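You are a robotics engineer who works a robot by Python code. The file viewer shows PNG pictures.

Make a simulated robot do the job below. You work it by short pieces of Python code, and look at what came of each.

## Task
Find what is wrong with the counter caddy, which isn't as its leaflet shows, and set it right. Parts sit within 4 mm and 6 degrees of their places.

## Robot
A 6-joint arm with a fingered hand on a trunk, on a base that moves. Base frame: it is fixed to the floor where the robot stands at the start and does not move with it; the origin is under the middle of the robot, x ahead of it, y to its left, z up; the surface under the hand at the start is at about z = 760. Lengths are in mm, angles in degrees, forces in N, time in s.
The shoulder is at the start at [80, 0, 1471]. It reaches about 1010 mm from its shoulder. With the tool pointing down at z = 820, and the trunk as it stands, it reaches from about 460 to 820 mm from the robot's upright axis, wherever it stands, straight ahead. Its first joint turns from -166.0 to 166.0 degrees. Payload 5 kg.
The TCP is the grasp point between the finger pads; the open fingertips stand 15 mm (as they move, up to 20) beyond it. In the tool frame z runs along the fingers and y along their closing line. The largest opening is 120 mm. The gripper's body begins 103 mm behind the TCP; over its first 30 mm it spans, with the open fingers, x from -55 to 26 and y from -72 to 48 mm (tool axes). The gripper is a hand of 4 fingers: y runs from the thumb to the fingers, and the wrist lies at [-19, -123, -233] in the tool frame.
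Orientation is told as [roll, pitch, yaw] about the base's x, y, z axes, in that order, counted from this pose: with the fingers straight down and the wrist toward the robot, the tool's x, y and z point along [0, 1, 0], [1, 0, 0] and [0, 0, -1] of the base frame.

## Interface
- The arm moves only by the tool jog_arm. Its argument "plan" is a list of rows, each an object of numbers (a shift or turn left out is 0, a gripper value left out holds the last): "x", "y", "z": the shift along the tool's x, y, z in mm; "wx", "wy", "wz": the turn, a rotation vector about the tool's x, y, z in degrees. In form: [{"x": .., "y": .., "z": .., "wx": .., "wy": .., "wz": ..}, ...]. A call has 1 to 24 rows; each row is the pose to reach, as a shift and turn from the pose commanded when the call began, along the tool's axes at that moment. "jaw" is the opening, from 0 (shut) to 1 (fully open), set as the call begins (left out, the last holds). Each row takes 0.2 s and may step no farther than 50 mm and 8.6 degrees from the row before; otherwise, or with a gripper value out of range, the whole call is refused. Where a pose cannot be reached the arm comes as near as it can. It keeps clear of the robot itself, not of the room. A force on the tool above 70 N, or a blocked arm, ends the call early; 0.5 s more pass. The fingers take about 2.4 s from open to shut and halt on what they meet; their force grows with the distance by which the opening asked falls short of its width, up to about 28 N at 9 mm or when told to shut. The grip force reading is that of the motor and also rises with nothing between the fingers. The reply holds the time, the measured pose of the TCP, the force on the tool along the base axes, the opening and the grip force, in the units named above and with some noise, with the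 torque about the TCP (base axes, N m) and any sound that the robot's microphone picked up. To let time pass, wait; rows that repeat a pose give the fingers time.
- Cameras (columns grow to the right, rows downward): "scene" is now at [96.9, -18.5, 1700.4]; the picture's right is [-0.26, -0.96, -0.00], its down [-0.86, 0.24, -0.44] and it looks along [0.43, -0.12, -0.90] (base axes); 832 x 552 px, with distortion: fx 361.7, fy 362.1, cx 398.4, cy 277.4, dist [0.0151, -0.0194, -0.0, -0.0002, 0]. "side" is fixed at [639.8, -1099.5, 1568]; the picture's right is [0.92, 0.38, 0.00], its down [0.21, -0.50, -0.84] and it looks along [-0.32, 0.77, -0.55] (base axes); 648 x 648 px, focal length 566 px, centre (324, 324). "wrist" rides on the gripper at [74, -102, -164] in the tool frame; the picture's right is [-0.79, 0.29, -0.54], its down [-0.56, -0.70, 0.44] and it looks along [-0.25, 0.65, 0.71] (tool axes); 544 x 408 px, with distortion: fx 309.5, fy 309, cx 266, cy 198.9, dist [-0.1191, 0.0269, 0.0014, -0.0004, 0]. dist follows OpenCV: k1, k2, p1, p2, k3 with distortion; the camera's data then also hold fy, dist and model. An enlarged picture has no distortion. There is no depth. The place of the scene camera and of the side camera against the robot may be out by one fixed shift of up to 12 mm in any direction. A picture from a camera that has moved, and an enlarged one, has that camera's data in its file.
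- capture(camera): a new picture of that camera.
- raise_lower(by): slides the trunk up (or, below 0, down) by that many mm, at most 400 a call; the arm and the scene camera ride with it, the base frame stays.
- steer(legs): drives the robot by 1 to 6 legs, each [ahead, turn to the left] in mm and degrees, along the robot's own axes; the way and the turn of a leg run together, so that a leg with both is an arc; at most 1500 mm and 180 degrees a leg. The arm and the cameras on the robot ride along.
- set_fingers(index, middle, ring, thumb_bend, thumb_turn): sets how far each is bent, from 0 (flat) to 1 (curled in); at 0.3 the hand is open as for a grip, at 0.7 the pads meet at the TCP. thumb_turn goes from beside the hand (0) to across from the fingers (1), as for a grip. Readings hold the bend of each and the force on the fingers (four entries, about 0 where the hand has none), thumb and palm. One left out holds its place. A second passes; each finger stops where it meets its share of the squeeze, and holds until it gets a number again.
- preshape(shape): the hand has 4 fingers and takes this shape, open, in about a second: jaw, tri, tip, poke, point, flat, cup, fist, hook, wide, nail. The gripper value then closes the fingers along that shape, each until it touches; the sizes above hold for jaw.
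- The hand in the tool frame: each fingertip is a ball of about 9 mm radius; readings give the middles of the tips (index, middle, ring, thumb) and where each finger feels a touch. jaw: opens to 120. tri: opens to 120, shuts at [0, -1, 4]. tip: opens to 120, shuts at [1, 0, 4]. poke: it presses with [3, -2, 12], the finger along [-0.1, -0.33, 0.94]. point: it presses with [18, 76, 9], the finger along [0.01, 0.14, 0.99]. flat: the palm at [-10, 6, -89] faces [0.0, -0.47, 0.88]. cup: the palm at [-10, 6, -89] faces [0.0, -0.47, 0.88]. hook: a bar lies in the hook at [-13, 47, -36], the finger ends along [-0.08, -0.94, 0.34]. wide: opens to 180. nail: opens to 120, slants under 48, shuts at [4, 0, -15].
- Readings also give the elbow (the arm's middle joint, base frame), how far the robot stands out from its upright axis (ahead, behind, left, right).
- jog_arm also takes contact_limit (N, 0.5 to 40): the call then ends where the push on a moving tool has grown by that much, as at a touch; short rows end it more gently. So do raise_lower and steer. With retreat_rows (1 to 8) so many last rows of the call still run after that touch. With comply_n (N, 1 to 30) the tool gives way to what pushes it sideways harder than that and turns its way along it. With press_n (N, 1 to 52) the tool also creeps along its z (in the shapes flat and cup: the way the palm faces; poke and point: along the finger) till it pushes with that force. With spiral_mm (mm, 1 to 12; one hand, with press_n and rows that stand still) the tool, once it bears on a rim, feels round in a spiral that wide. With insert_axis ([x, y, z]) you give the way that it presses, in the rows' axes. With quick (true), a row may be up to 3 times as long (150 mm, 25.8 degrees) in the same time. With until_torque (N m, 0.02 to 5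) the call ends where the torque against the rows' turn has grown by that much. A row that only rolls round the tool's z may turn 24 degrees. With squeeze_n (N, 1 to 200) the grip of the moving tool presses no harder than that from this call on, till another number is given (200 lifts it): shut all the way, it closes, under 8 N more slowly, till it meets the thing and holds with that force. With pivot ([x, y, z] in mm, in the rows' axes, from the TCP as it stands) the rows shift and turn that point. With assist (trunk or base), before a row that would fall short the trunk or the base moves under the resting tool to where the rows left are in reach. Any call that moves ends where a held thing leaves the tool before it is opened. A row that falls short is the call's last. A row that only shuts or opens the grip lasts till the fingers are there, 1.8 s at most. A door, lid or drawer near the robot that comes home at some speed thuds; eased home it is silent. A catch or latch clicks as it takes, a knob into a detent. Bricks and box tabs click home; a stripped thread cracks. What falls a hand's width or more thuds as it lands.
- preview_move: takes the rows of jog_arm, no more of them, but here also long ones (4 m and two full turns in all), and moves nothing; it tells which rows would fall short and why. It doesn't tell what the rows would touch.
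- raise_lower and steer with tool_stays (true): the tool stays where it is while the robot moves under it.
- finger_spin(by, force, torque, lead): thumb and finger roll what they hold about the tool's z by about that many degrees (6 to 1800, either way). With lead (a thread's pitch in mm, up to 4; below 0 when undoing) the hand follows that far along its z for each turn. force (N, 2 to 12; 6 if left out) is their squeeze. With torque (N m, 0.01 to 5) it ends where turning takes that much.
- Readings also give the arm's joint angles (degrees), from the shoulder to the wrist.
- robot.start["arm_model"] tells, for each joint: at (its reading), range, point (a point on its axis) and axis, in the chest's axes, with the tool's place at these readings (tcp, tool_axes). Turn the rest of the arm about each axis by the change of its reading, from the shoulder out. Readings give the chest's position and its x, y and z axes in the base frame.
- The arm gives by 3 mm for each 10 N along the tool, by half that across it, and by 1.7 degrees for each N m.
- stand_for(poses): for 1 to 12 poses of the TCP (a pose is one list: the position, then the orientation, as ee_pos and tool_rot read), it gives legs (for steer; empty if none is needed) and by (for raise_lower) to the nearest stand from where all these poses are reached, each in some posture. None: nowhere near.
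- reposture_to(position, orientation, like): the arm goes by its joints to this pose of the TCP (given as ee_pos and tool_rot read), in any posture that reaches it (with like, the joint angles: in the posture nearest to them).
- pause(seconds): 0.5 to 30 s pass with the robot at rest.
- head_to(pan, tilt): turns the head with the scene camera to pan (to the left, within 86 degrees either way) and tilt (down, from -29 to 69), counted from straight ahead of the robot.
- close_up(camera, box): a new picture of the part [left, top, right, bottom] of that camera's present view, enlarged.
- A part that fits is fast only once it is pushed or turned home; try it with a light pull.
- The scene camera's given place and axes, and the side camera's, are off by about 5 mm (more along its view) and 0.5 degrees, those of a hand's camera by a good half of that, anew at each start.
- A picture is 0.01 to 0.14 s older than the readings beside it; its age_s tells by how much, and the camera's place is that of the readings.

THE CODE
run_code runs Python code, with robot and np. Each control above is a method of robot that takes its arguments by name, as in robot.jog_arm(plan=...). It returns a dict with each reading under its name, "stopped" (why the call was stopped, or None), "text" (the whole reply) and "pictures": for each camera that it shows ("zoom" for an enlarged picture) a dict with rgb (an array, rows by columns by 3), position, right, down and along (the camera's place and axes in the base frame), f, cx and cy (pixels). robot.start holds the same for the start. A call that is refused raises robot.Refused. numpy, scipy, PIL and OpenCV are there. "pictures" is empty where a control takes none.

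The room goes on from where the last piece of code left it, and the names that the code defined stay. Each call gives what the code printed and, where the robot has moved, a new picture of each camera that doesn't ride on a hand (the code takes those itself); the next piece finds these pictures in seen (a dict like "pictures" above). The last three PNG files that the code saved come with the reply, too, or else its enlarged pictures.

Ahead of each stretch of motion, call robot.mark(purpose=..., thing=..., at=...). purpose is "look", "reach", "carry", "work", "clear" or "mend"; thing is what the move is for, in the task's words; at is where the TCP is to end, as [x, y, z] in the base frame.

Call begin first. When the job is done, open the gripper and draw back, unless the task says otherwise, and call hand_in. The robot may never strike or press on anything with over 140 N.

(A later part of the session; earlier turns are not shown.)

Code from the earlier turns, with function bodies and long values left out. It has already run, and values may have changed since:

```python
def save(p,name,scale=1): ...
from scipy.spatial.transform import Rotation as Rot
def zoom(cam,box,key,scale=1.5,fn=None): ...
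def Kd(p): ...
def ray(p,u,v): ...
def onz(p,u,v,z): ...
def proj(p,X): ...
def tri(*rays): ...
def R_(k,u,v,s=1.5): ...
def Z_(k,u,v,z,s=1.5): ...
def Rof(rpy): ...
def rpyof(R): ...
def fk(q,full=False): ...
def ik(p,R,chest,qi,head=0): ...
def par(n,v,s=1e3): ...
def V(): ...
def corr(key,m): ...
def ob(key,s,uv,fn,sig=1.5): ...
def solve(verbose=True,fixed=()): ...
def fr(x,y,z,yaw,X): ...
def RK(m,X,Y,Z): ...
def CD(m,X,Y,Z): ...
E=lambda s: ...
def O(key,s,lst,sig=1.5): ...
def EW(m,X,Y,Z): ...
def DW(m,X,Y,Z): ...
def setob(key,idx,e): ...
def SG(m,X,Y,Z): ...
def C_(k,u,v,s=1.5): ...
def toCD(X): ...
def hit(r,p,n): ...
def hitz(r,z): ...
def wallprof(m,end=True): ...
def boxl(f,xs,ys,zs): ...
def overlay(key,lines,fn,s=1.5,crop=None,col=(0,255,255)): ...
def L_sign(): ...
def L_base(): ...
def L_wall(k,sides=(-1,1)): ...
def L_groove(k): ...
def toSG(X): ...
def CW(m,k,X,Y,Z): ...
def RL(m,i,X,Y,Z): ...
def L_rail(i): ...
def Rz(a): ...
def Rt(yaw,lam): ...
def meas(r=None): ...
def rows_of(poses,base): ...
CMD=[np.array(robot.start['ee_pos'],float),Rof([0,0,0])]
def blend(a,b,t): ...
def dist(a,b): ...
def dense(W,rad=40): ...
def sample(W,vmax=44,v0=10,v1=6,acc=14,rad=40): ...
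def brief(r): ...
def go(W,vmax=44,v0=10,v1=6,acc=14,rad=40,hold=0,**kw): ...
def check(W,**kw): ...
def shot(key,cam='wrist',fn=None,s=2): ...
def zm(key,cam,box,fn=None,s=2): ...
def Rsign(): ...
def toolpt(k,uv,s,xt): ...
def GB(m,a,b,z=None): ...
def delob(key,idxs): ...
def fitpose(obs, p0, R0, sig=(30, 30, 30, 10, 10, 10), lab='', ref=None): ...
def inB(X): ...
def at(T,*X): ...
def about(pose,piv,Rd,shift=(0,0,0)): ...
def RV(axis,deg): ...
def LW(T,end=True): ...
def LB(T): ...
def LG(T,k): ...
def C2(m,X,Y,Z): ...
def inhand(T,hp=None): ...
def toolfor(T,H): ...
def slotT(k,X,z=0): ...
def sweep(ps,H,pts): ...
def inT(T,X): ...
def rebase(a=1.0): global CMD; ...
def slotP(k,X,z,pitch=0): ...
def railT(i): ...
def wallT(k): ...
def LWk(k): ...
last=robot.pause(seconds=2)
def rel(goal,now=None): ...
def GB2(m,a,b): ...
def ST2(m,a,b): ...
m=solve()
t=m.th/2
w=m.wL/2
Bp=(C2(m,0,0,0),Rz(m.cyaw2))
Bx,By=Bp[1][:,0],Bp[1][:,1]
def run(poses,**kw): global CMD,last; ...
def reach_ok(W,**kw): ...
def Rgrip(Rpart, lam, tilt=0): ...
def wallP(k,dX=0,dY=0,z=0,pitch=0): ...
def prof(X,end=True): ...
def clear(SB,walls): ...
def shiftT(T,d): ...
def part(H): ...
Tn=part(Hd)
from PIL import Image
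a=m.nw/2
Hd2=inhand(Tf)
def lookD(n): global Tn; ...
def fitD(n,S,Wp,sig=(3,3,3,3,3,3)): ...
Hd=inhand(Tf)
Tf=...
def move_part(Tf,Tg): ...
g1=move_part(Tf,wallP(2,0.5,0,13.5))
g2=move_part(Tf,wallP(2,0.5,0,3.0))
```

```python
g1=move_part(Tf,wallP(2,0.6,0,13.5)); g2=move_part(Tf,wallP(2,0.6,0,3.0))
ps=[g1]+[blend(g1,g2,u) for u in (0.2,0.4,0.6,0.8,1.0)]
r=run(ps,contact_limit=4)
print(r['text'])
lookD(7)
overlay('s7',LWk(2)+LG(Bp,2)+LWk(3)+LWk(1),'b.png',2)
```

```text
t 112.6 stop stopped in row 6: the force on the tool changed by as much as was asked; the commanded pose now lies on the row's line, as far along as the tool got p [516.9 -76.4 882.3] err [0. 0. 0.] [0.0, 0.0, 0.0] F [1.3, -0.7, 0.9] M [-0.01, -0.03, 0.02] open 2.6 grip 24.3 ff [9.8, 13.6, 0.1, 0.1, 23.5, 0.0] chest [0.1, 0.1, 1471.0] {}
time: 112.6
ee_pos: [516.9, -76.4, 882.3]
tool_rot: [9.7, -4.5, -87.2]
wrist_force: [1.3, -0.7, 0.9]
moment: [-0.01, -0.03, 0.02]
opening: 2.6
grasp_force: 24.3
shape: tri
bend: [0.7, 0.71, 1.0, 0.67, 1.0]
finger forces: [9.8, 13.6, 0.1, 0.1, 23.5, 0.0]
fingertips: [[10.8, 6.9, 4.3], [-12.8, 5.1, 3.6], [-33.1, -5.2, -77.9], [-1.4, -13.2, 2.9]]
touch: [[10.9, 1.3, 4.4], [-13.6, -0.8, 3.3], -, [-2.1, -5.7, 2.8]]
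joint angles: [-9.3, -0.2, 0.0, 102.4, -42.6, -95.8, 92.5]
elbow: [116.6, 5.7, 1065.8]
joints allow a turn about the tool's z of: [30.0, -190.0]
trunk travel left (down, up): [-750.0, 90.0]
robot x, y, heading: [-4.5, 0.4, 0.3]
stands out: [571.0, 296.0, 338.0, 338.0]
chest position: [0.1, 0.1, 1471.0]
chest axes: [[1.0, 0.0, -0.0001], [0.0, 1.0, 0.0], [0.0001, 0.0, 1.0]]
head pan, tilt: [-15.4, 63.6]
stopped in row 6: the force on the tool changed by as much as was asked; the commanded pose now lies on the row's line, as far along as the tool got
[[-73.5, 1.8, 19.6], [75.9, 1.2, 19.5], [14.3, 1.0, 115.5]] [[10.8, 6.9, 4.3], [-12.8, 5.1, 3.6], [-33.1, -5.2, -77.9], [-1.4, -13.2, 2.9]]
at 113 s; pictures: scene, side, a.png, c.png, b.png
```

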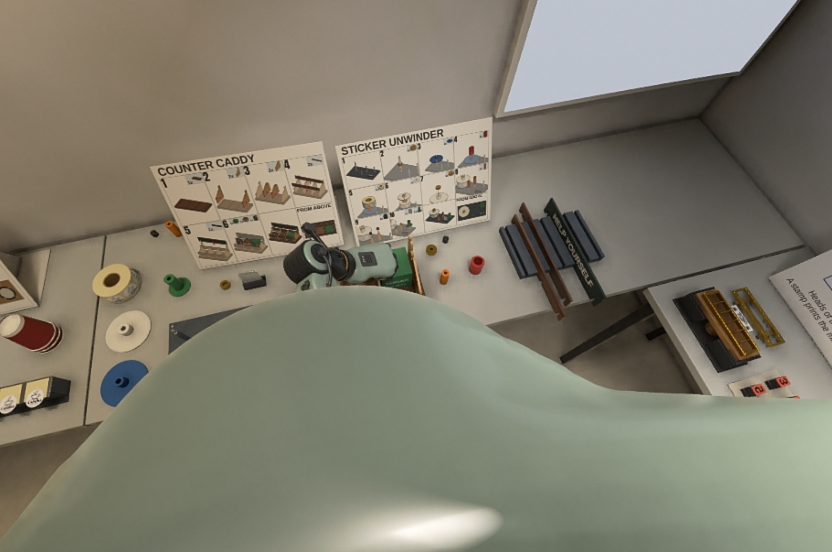

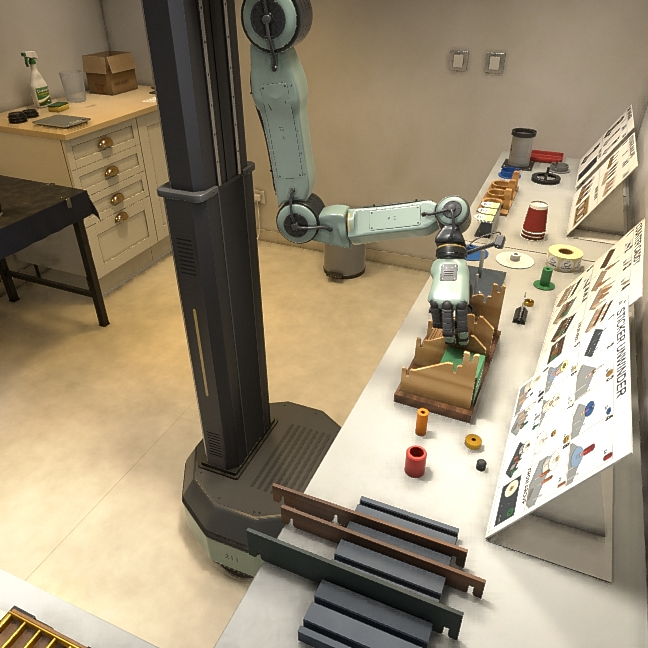

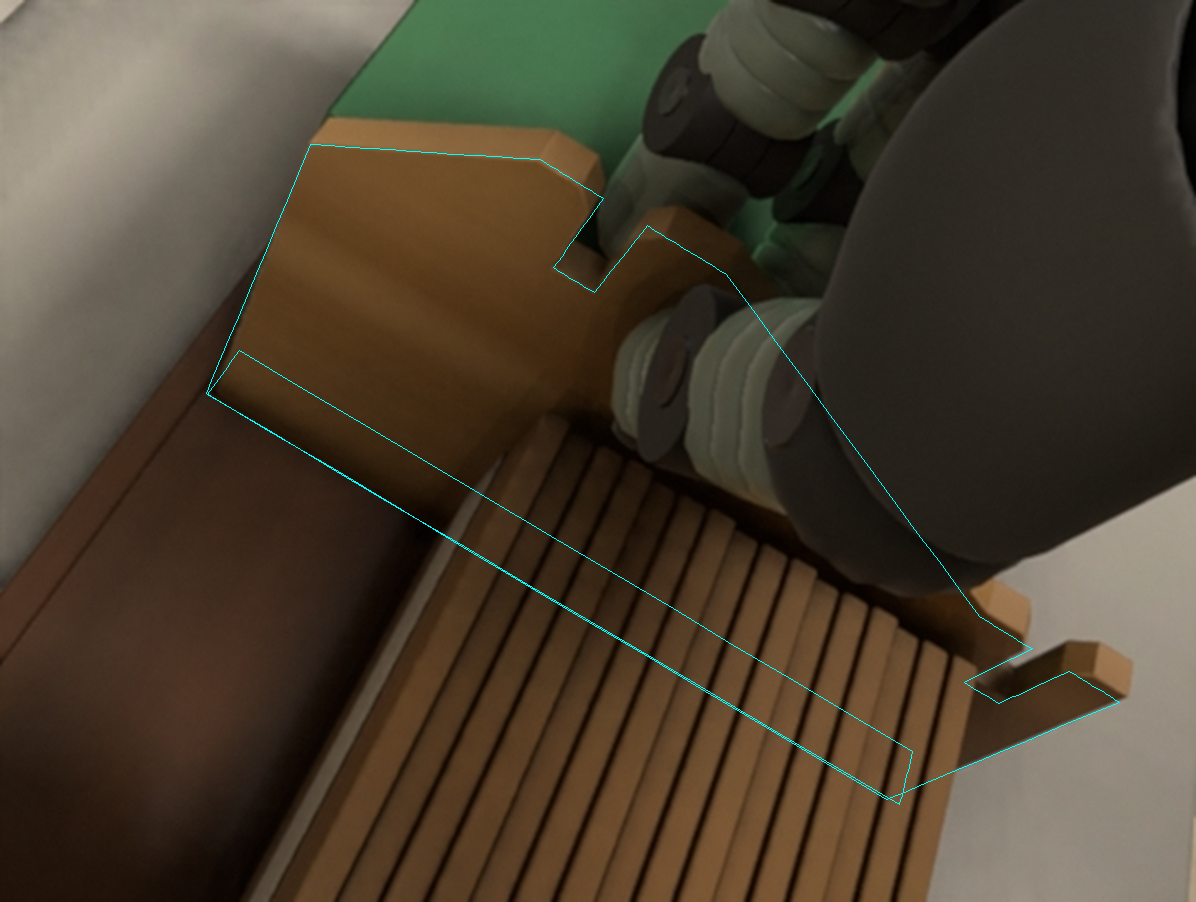

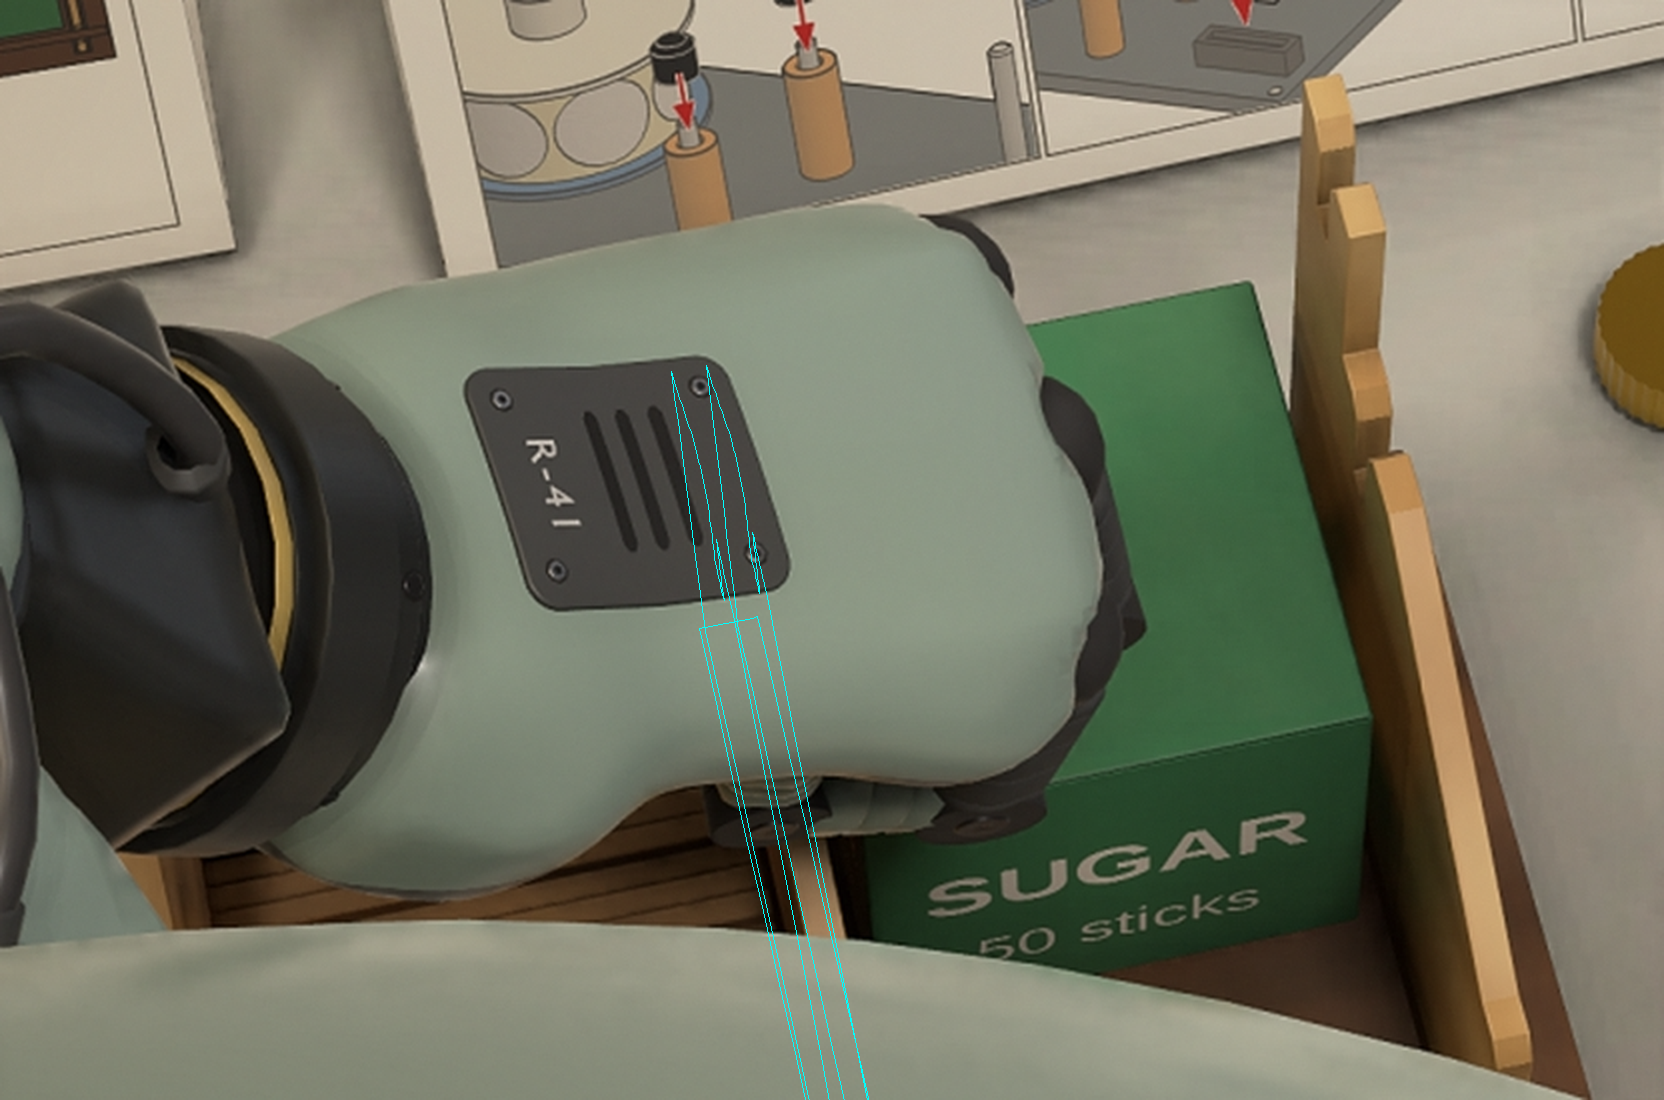

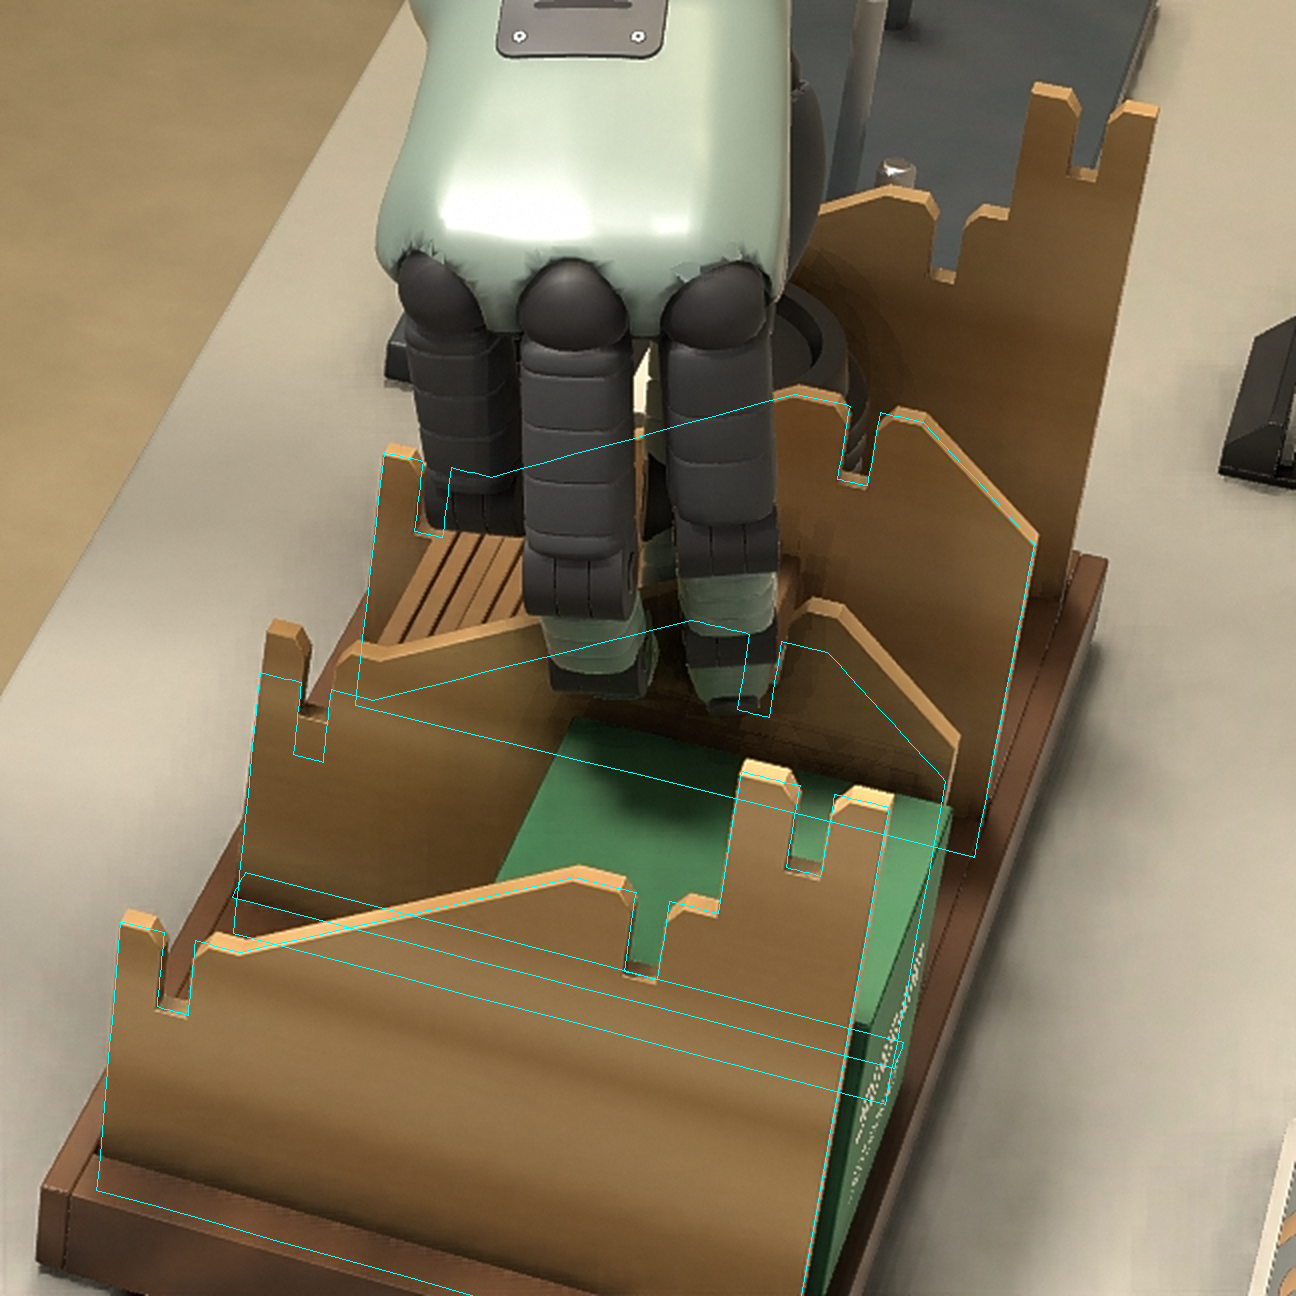

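```python
zm('s7z','side',[405,350,435,380],'a.png',2)
zm('w7z','wrist',[145,255,235,322],'b.png',2)
Image.open('a0.png').save('c.png')
Tf=fitD(7,dict(A=(265,633),B=(298,717),C=(328,723),D=(380,660),E=(837,615),F=(952,748)),
  dict(F=(309,144),E=(538,158),I=(553,265),J=(592,289),A=(1124,698),C=(971,681),B=(1005,701)))
```

```text
both p [502.  -74.1 781.3] rot xyz [-0.32, 0.64, -0.29] sd [0.28, 1.24, 0.21, 0.85, 0.18, 0.32] res [1.3, 1.0, 0.6, 1.0, 1.0, 1.7, 1.8, 1.5, 1.4, 1.8, 0.8, 0.5, 0.5]
[[-75.0, 0.3, 20.4], [74.4, -0.4, 18.7], [13.7, 0.4, 115.4]]
at 113 s; pictures: a.png, b.png, c.png
```

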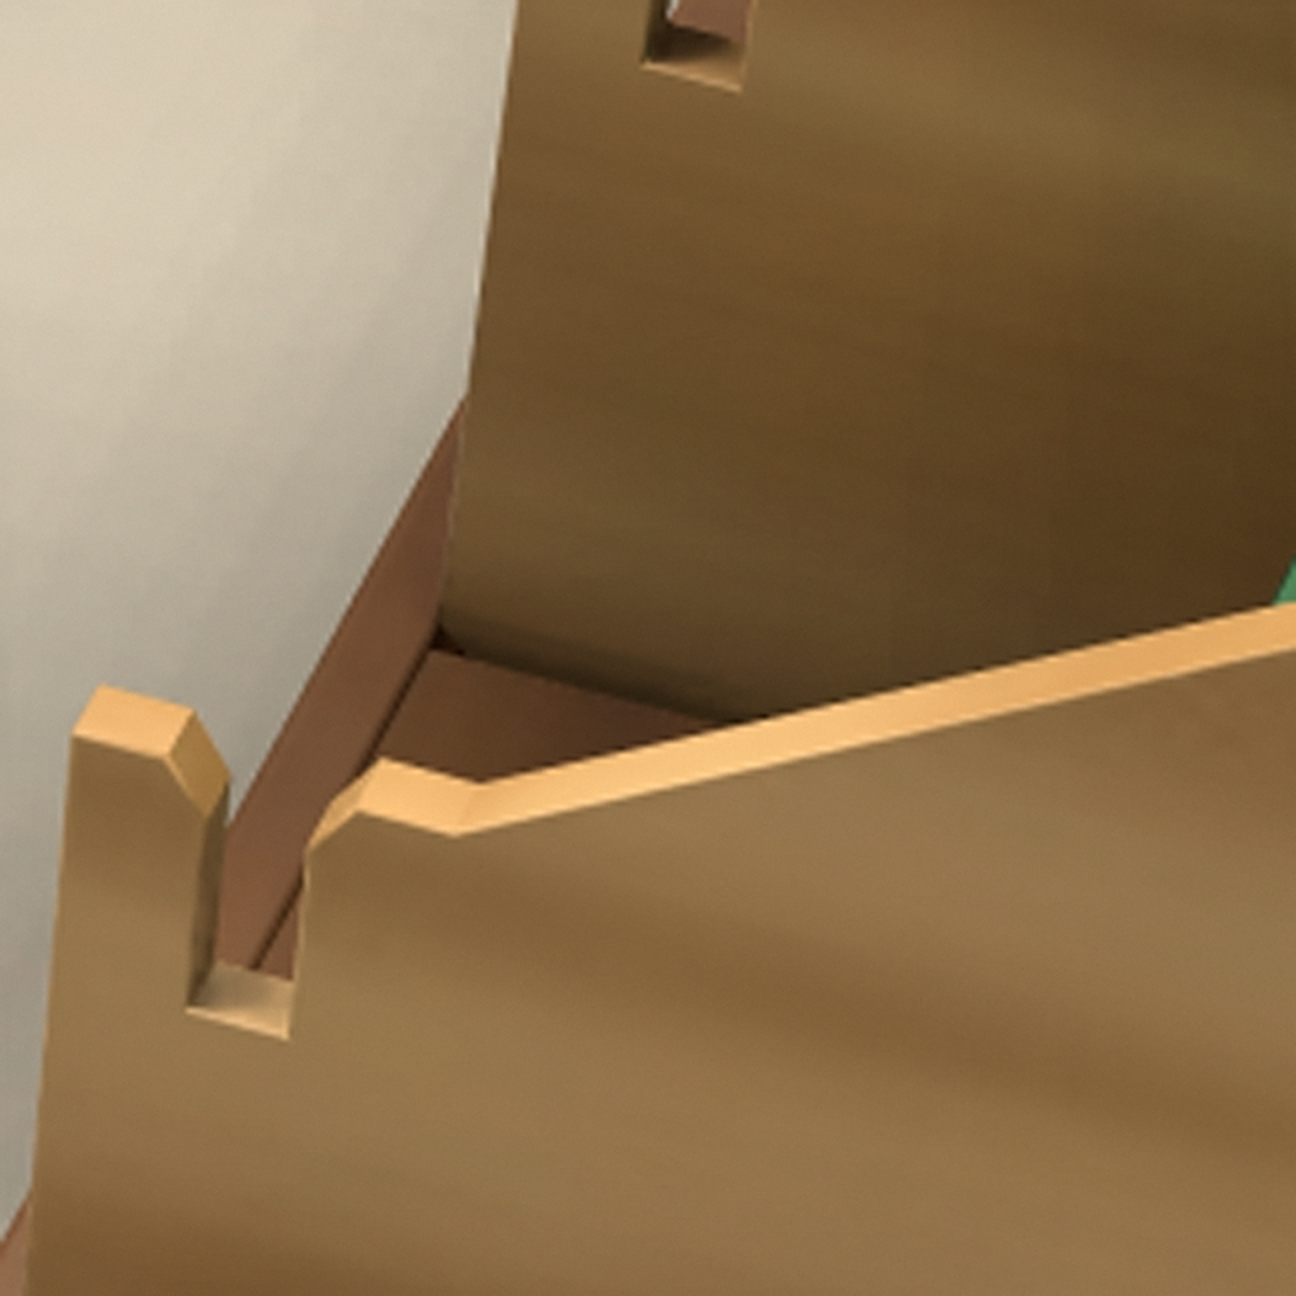

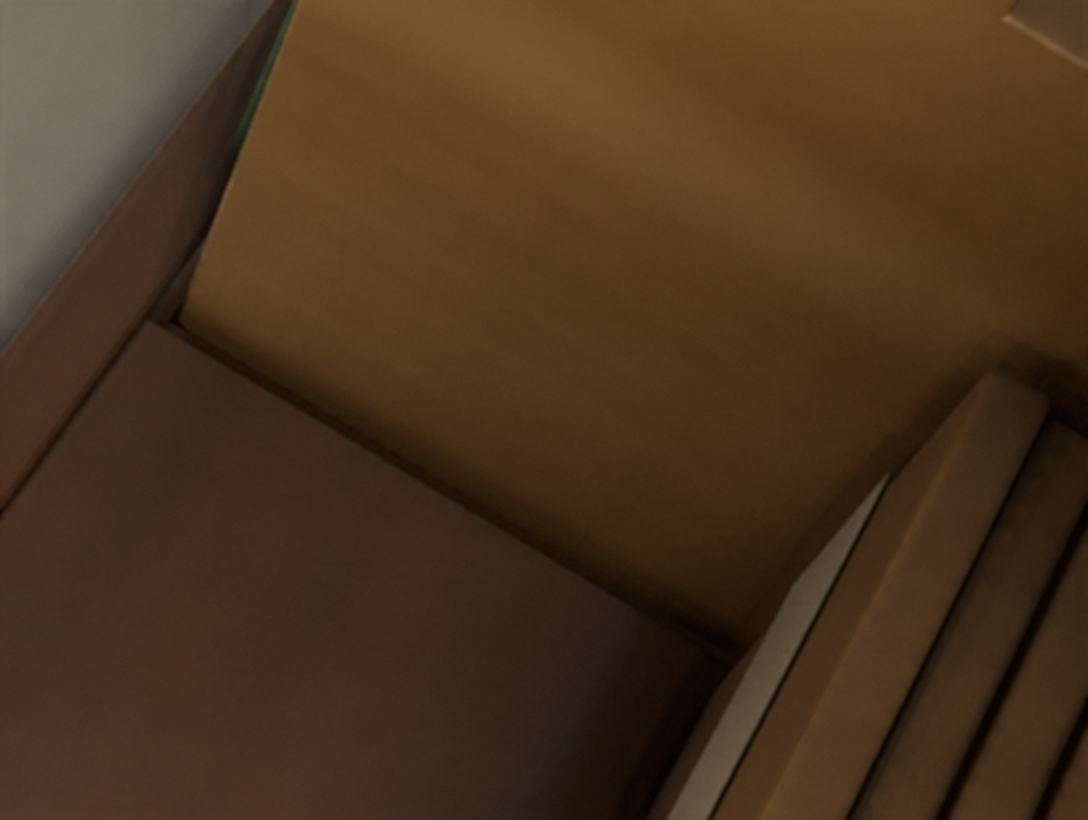

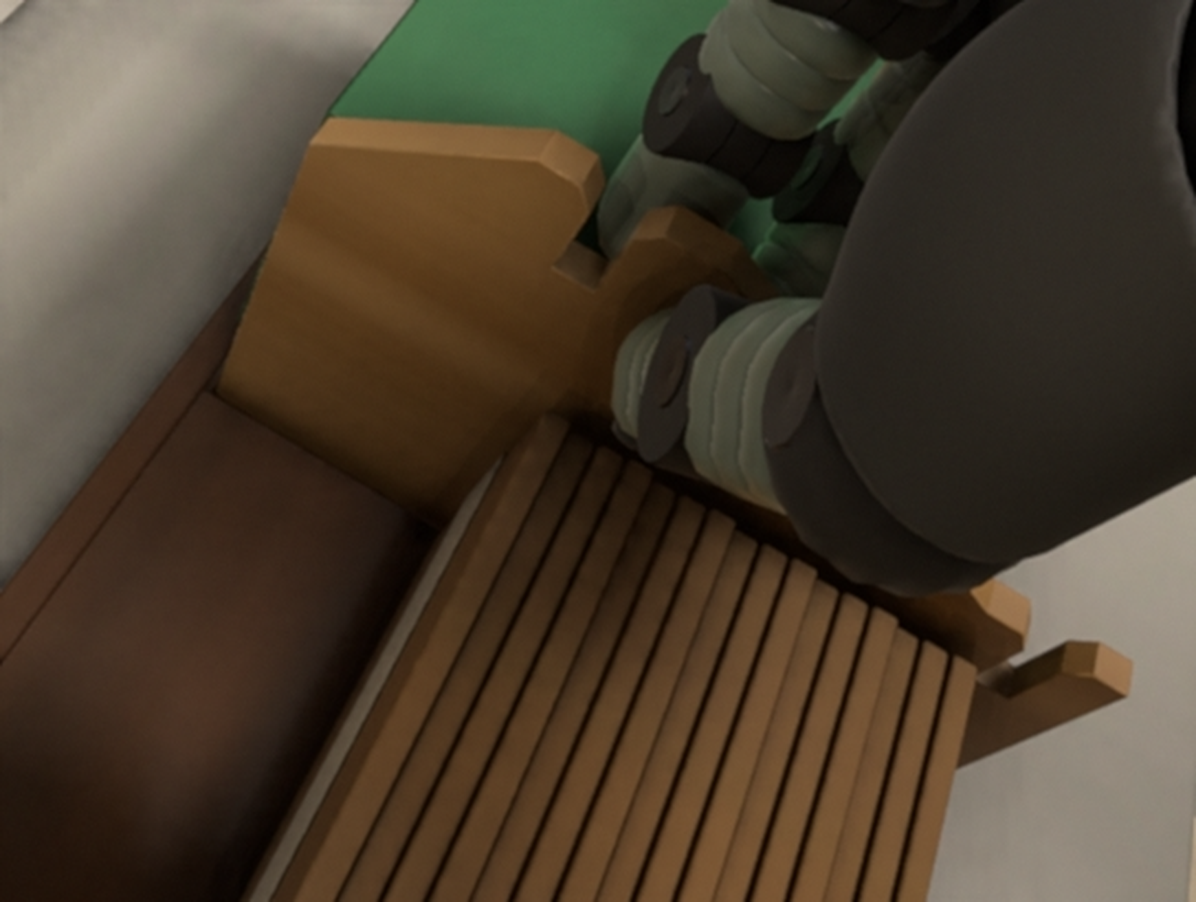

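```python
Tf2=(Tf[0],RV(By,0.6)@Bp[1])   # only pitch is trusted here
g1=move_part(Tf2,(wallP(2,1.2,0,10.0)[0]+By*(inB(Tf[0])[1]+0.5*m.sp),Bp[1]))
g2=(g1[0]+np.array([0,0,-7.2]),g1[1])
print(g1[0]-CMD[0])
ps=[g1]+[blend(g1,g2,u) for u in (0.2,0.4,0.6,0.8,1.0)]
r=run(ps,contact_limit=4)
print(r['text'])
lookD(8)
overlay('s8',LWk(2)+LG(Bp,2)+LWk(3)+LWk(1),'b.png',2)
Image.open('a0.png').save('c.png')
```

```text
[ 0.5 -0.   0.5]
t 114.2 stop stopped in row 6: the force on the tool changed by as much as was asked; the commanded pose now lies on the row's line, as far along as the tool got p [518.5 -77.9 880.9] err [0. 0. 0.] [0.0, 0.0, 0.0] F [2.0, -0.5, 1.4] M [-0.01, 0.03, 0.02] open 2.7 grip 24.0 ff [9.7, 14.0, 0.1, 0.1, 23.6, 0.0] chest [-0.0, 0.1, 1471.0] {}
time: 114.2
ee_pos: [518.5, -77.9, 880.9]
tool_rot: [10.0, -4.8, -87.2]
wrist_force: [2.0, -0.5, 1.4]
moment: [-0.01, 0.03, 0.02]
opening: 2.7
grasp_force: 24.0
shape: tri
bend: [0.7, 0.71, 1.0, 0.67, 1.0]
finger forces: [9.7, 14.0, 0.1, 0.1, 23.6, 0.0]
fingertips: [[10.8, 6.9, 4.3], [-12.8, 5.1, 3.6], [-33.1, -5.2, -77.9], [-1.4, -13.2, 2.9]]
touch: [[11.0, 1.1, 4.2], [-13.7, -1.0, 2.6], -, [-2.0, -5.4, 2.9]]
joint angles: [-9.4, -0.3, 0.0, 102.3, -42.8, -95.3, 93.0]
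elbow: [116.8, 4.6, 1067.4]
joints allow a turn about the tool's z of: [30.0, -190.0]
trunk travel left (down, up): [-750.0, 90.0]
robot x, y, heading: [-4.5, 0.4, 0.3]
stands out: [570.0, 296.0, 338.0, 338.0]
chest position: [-0.0, 0.1, 1471.0]
chest axes: [[1.0, 0.0, 0.0], [0.0, 1.0, 0.0], [0.0, 0.0, 1.0]]
head pan, tilt: [-15.4, 63.6]
stopped in row 6: the force on the tool changed by as much as was asked; the commanded pose now lies on the row's line, as far along as the tool got
[[-71.3, -0.2, 17.7], [78.1, -0.7, 18.4], [15.9, -0.5, 114.1]] [[10.8, 6.9, 4.3], [-12.8, 5.1, 3.6], [-33.1, -5.2, -77.9], [-1.4, -13.2, 2.9]]
at 114 s; pictures: scene, side, a.png, b.png, c.png
```

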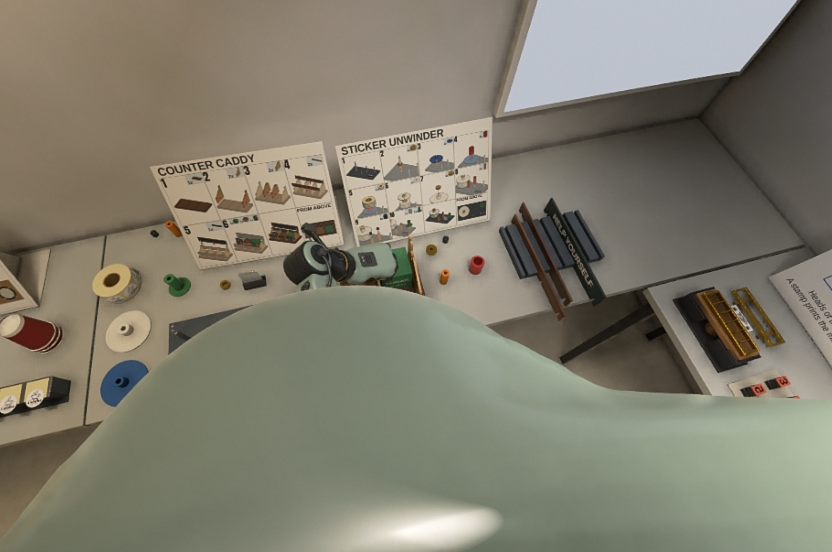

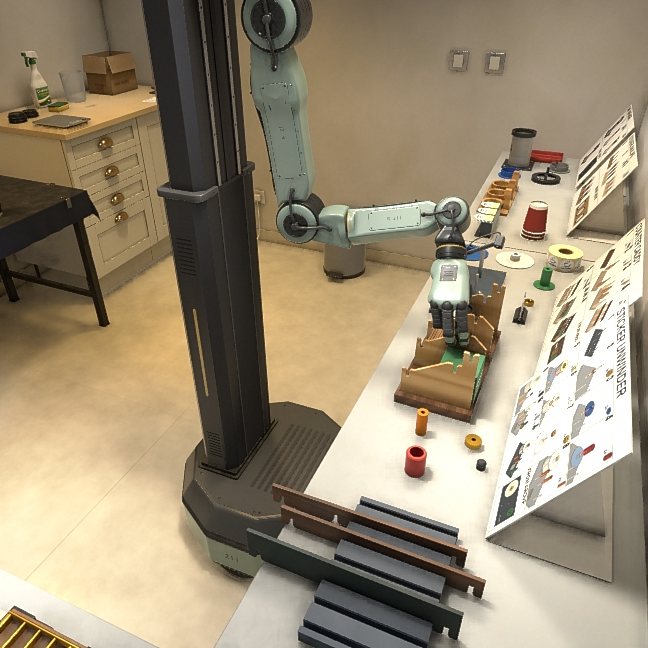

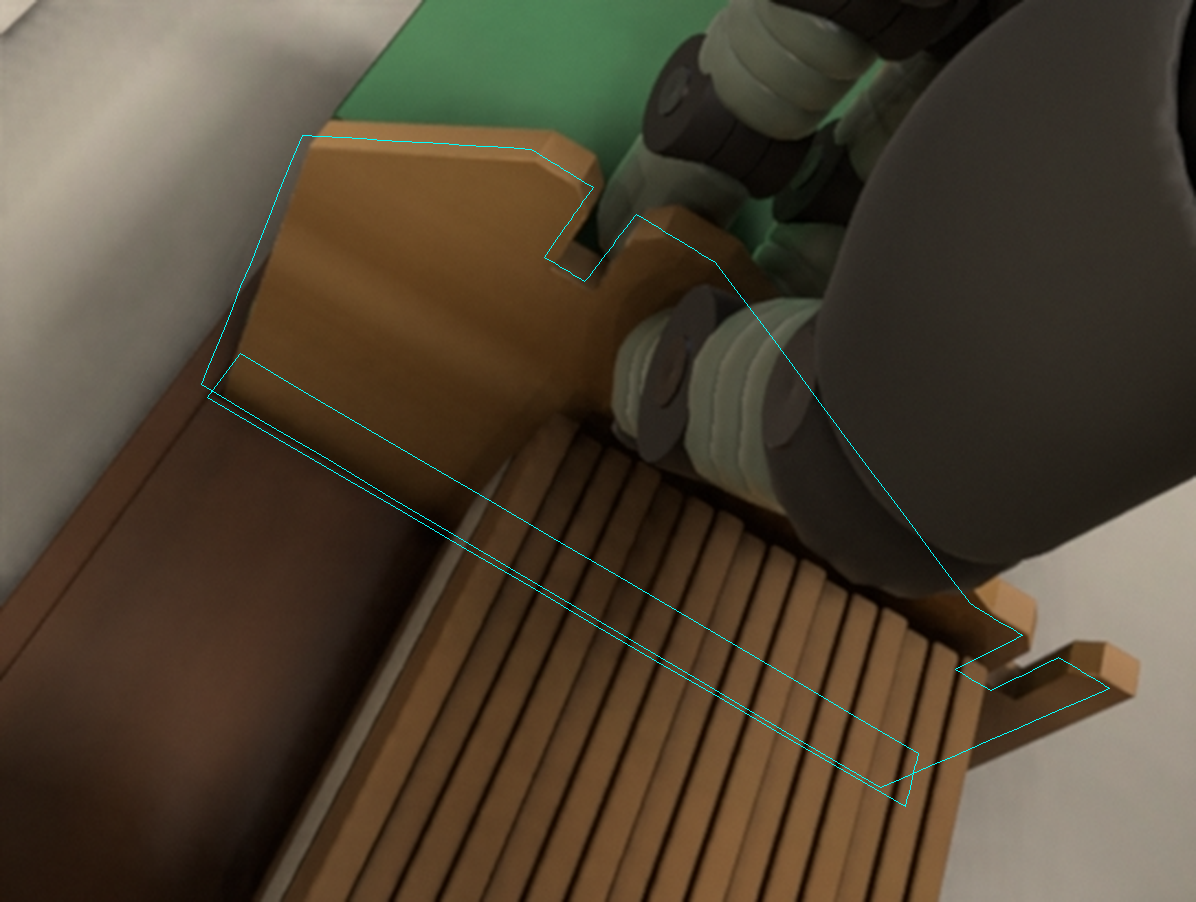

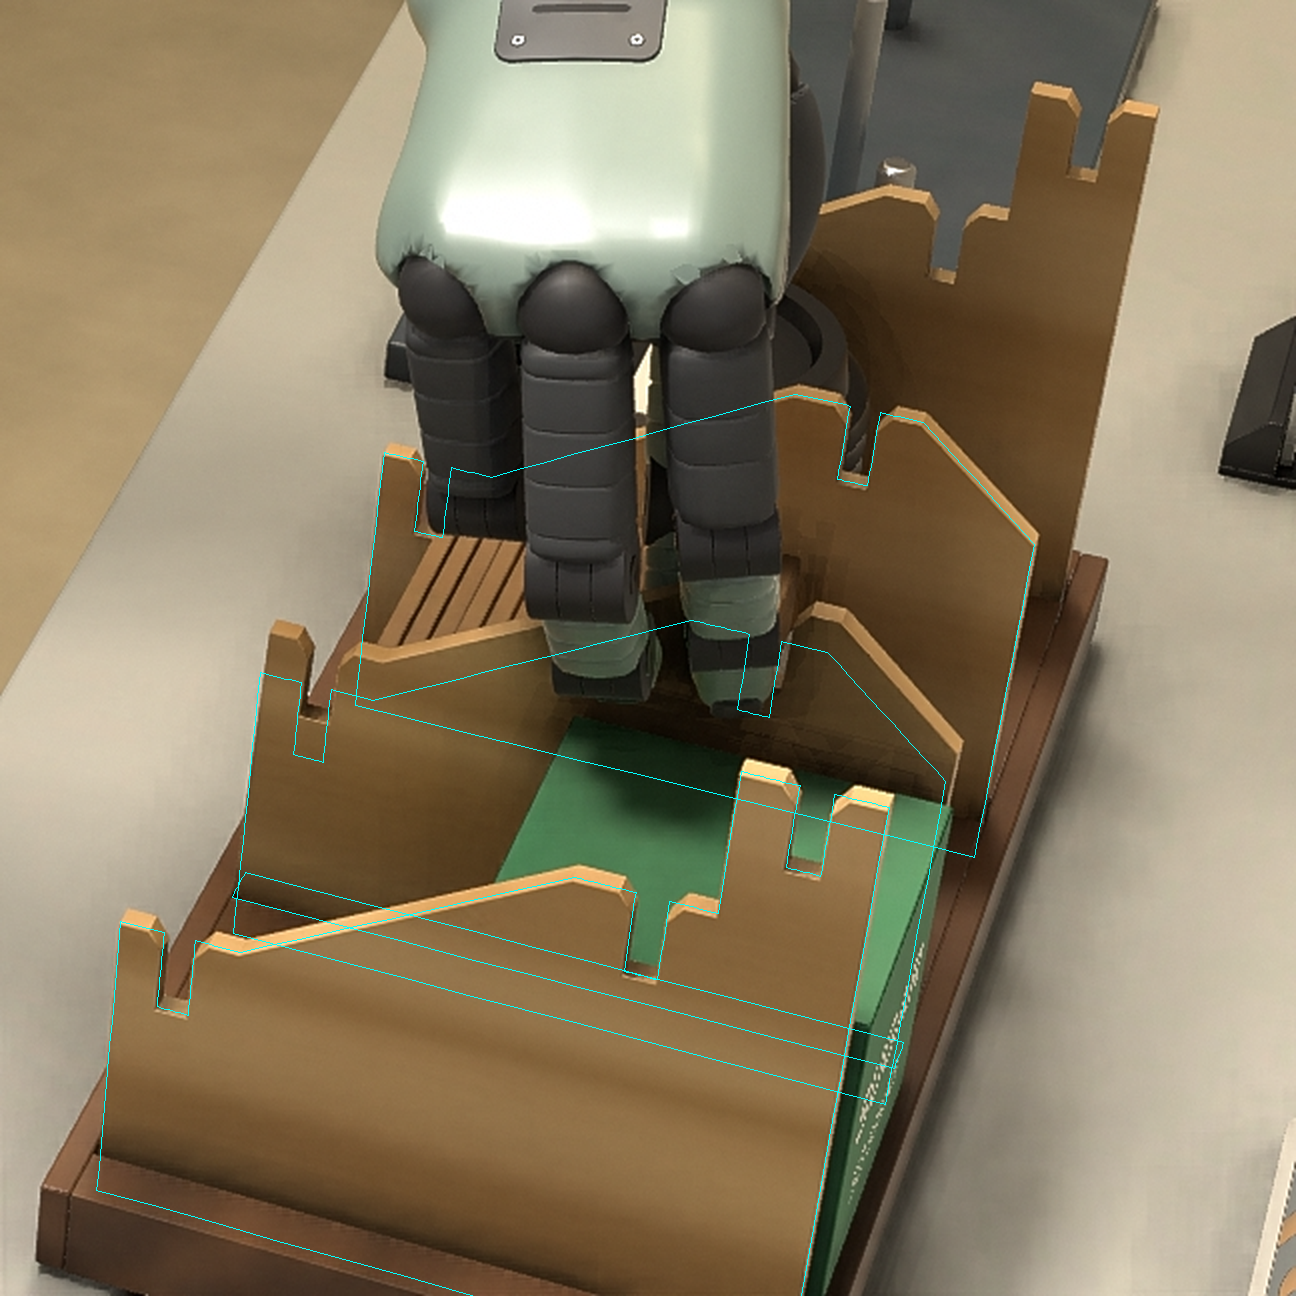

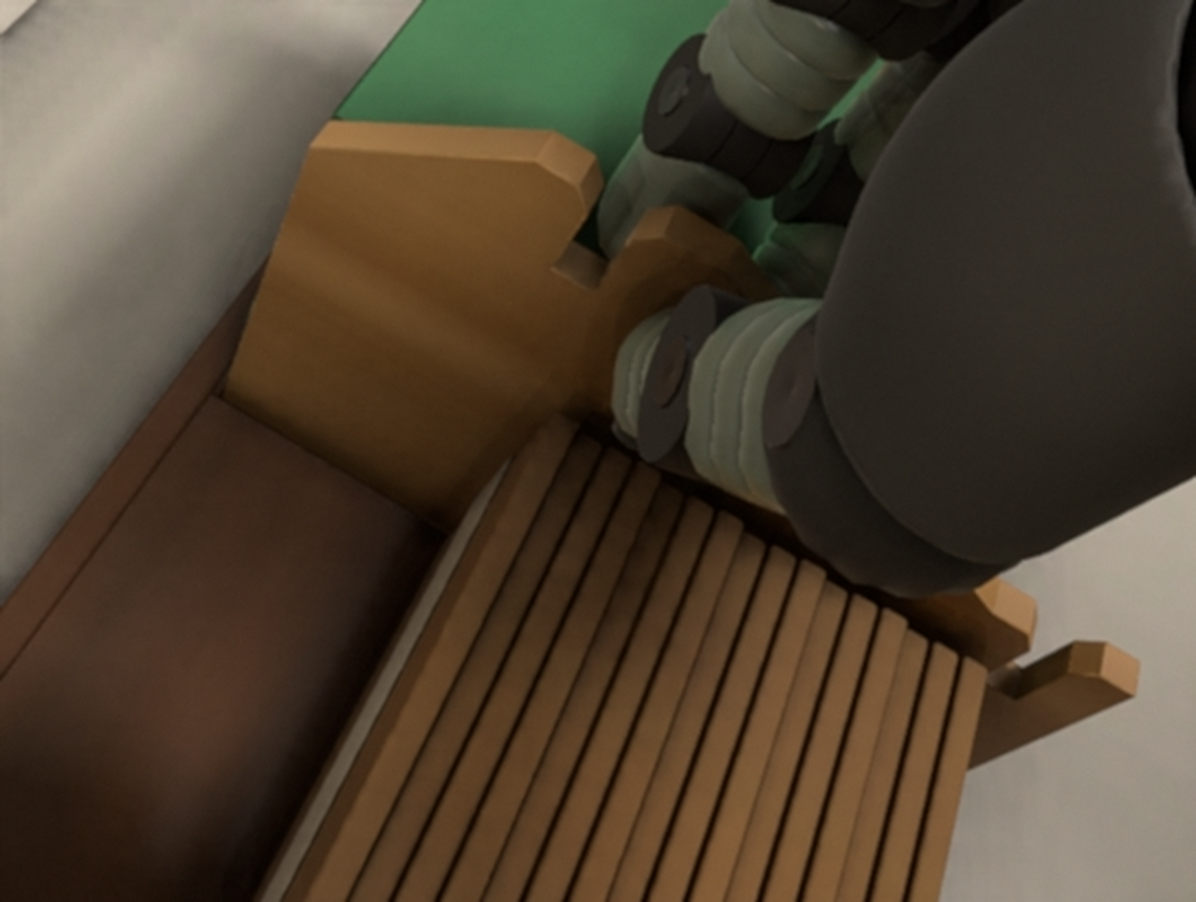

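```python
Tf=fitD(8,dict(A=(268,633),B=(300,717),C=(330,723),D=(383,661),E=(840,619),F=(955,752)),
  dict(F=(309,147),E=(536,159),I=(552,266),J=(591,290),A=(1131,698),C=(978,681),B=(1012,701),K=(225,392)))
pit=Rot.from_matrix(Tf[1]@Bp[1].T).as_rotvec()@By*57.3; print(pit)
Tf2=(Tf[0],RV(By,pit)@Bp[1])
robot.mark(purpose='mend',thing='divider of the counter caddy',at=toolfor(wallP(2,0,0,0),Hd)[0].tolist())
Tg=wallP(2,1.5,inB(Tf[0])[1]+0.5*m.sp,13.5,0)
g1=move_part(Tf2,Tg)
g0=(CMD[0]+np.array([0,0,2.5]),CMD[1])
print(g1[0]-CMD[0])
r=run([g0,g1,g1])
lookD(9)
Image.open('a0.png').save('a.png');Image.open('b0.png').save('b.png')
zm('s9z','side',[405,350,435,380],'c.png',1)
```

```text
both p [501.7 -74.2 781. ] rot xyz [-0.42, 1.03, -0.4] sd [0.25, 0.6, 0.2, 0.42, 0.16, 0.2] res [0.6, 0.7, 0.3, 0.5, 0.4, 0.6, 0.5, 0.3, 0.5, 1.0, 0.1, 0.6, 0.2, 0.9]
[[-75.3, 0.4, 20.5], [74.1, -0.7, 17.9], [14.1, 0.5, 114.9]]
1.0160305943576817
[ 0.3 -0.   4.5]
t 114.9 stop None p [517.3 -76.9 884.3] err [-1.5  1.  -1.1] [0.2, -0.27, -0.19] F [-0.2, -0.5, -0.3] M [0.0, -0.02, -0.01] open 2.7 grip 24.7 ff [9.9, 13.7, 0.0, 0.0, 23.3, 0.0] chest [-0.0, 0.1, 1471.0] {}
[[-70.2, 1.5, 19.2], [79.1, 0.4, 23.2], [14.8, 0.5, 117.5]] [[10.8, 6.9, 4.3], [-12.8, 5.1, 3.6], [-33.1, -5.2, -77.9], [-1.4, -13.2, 2.9]]
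at 115 s; pictures: scene, side, a.png, b.png, c.png
```

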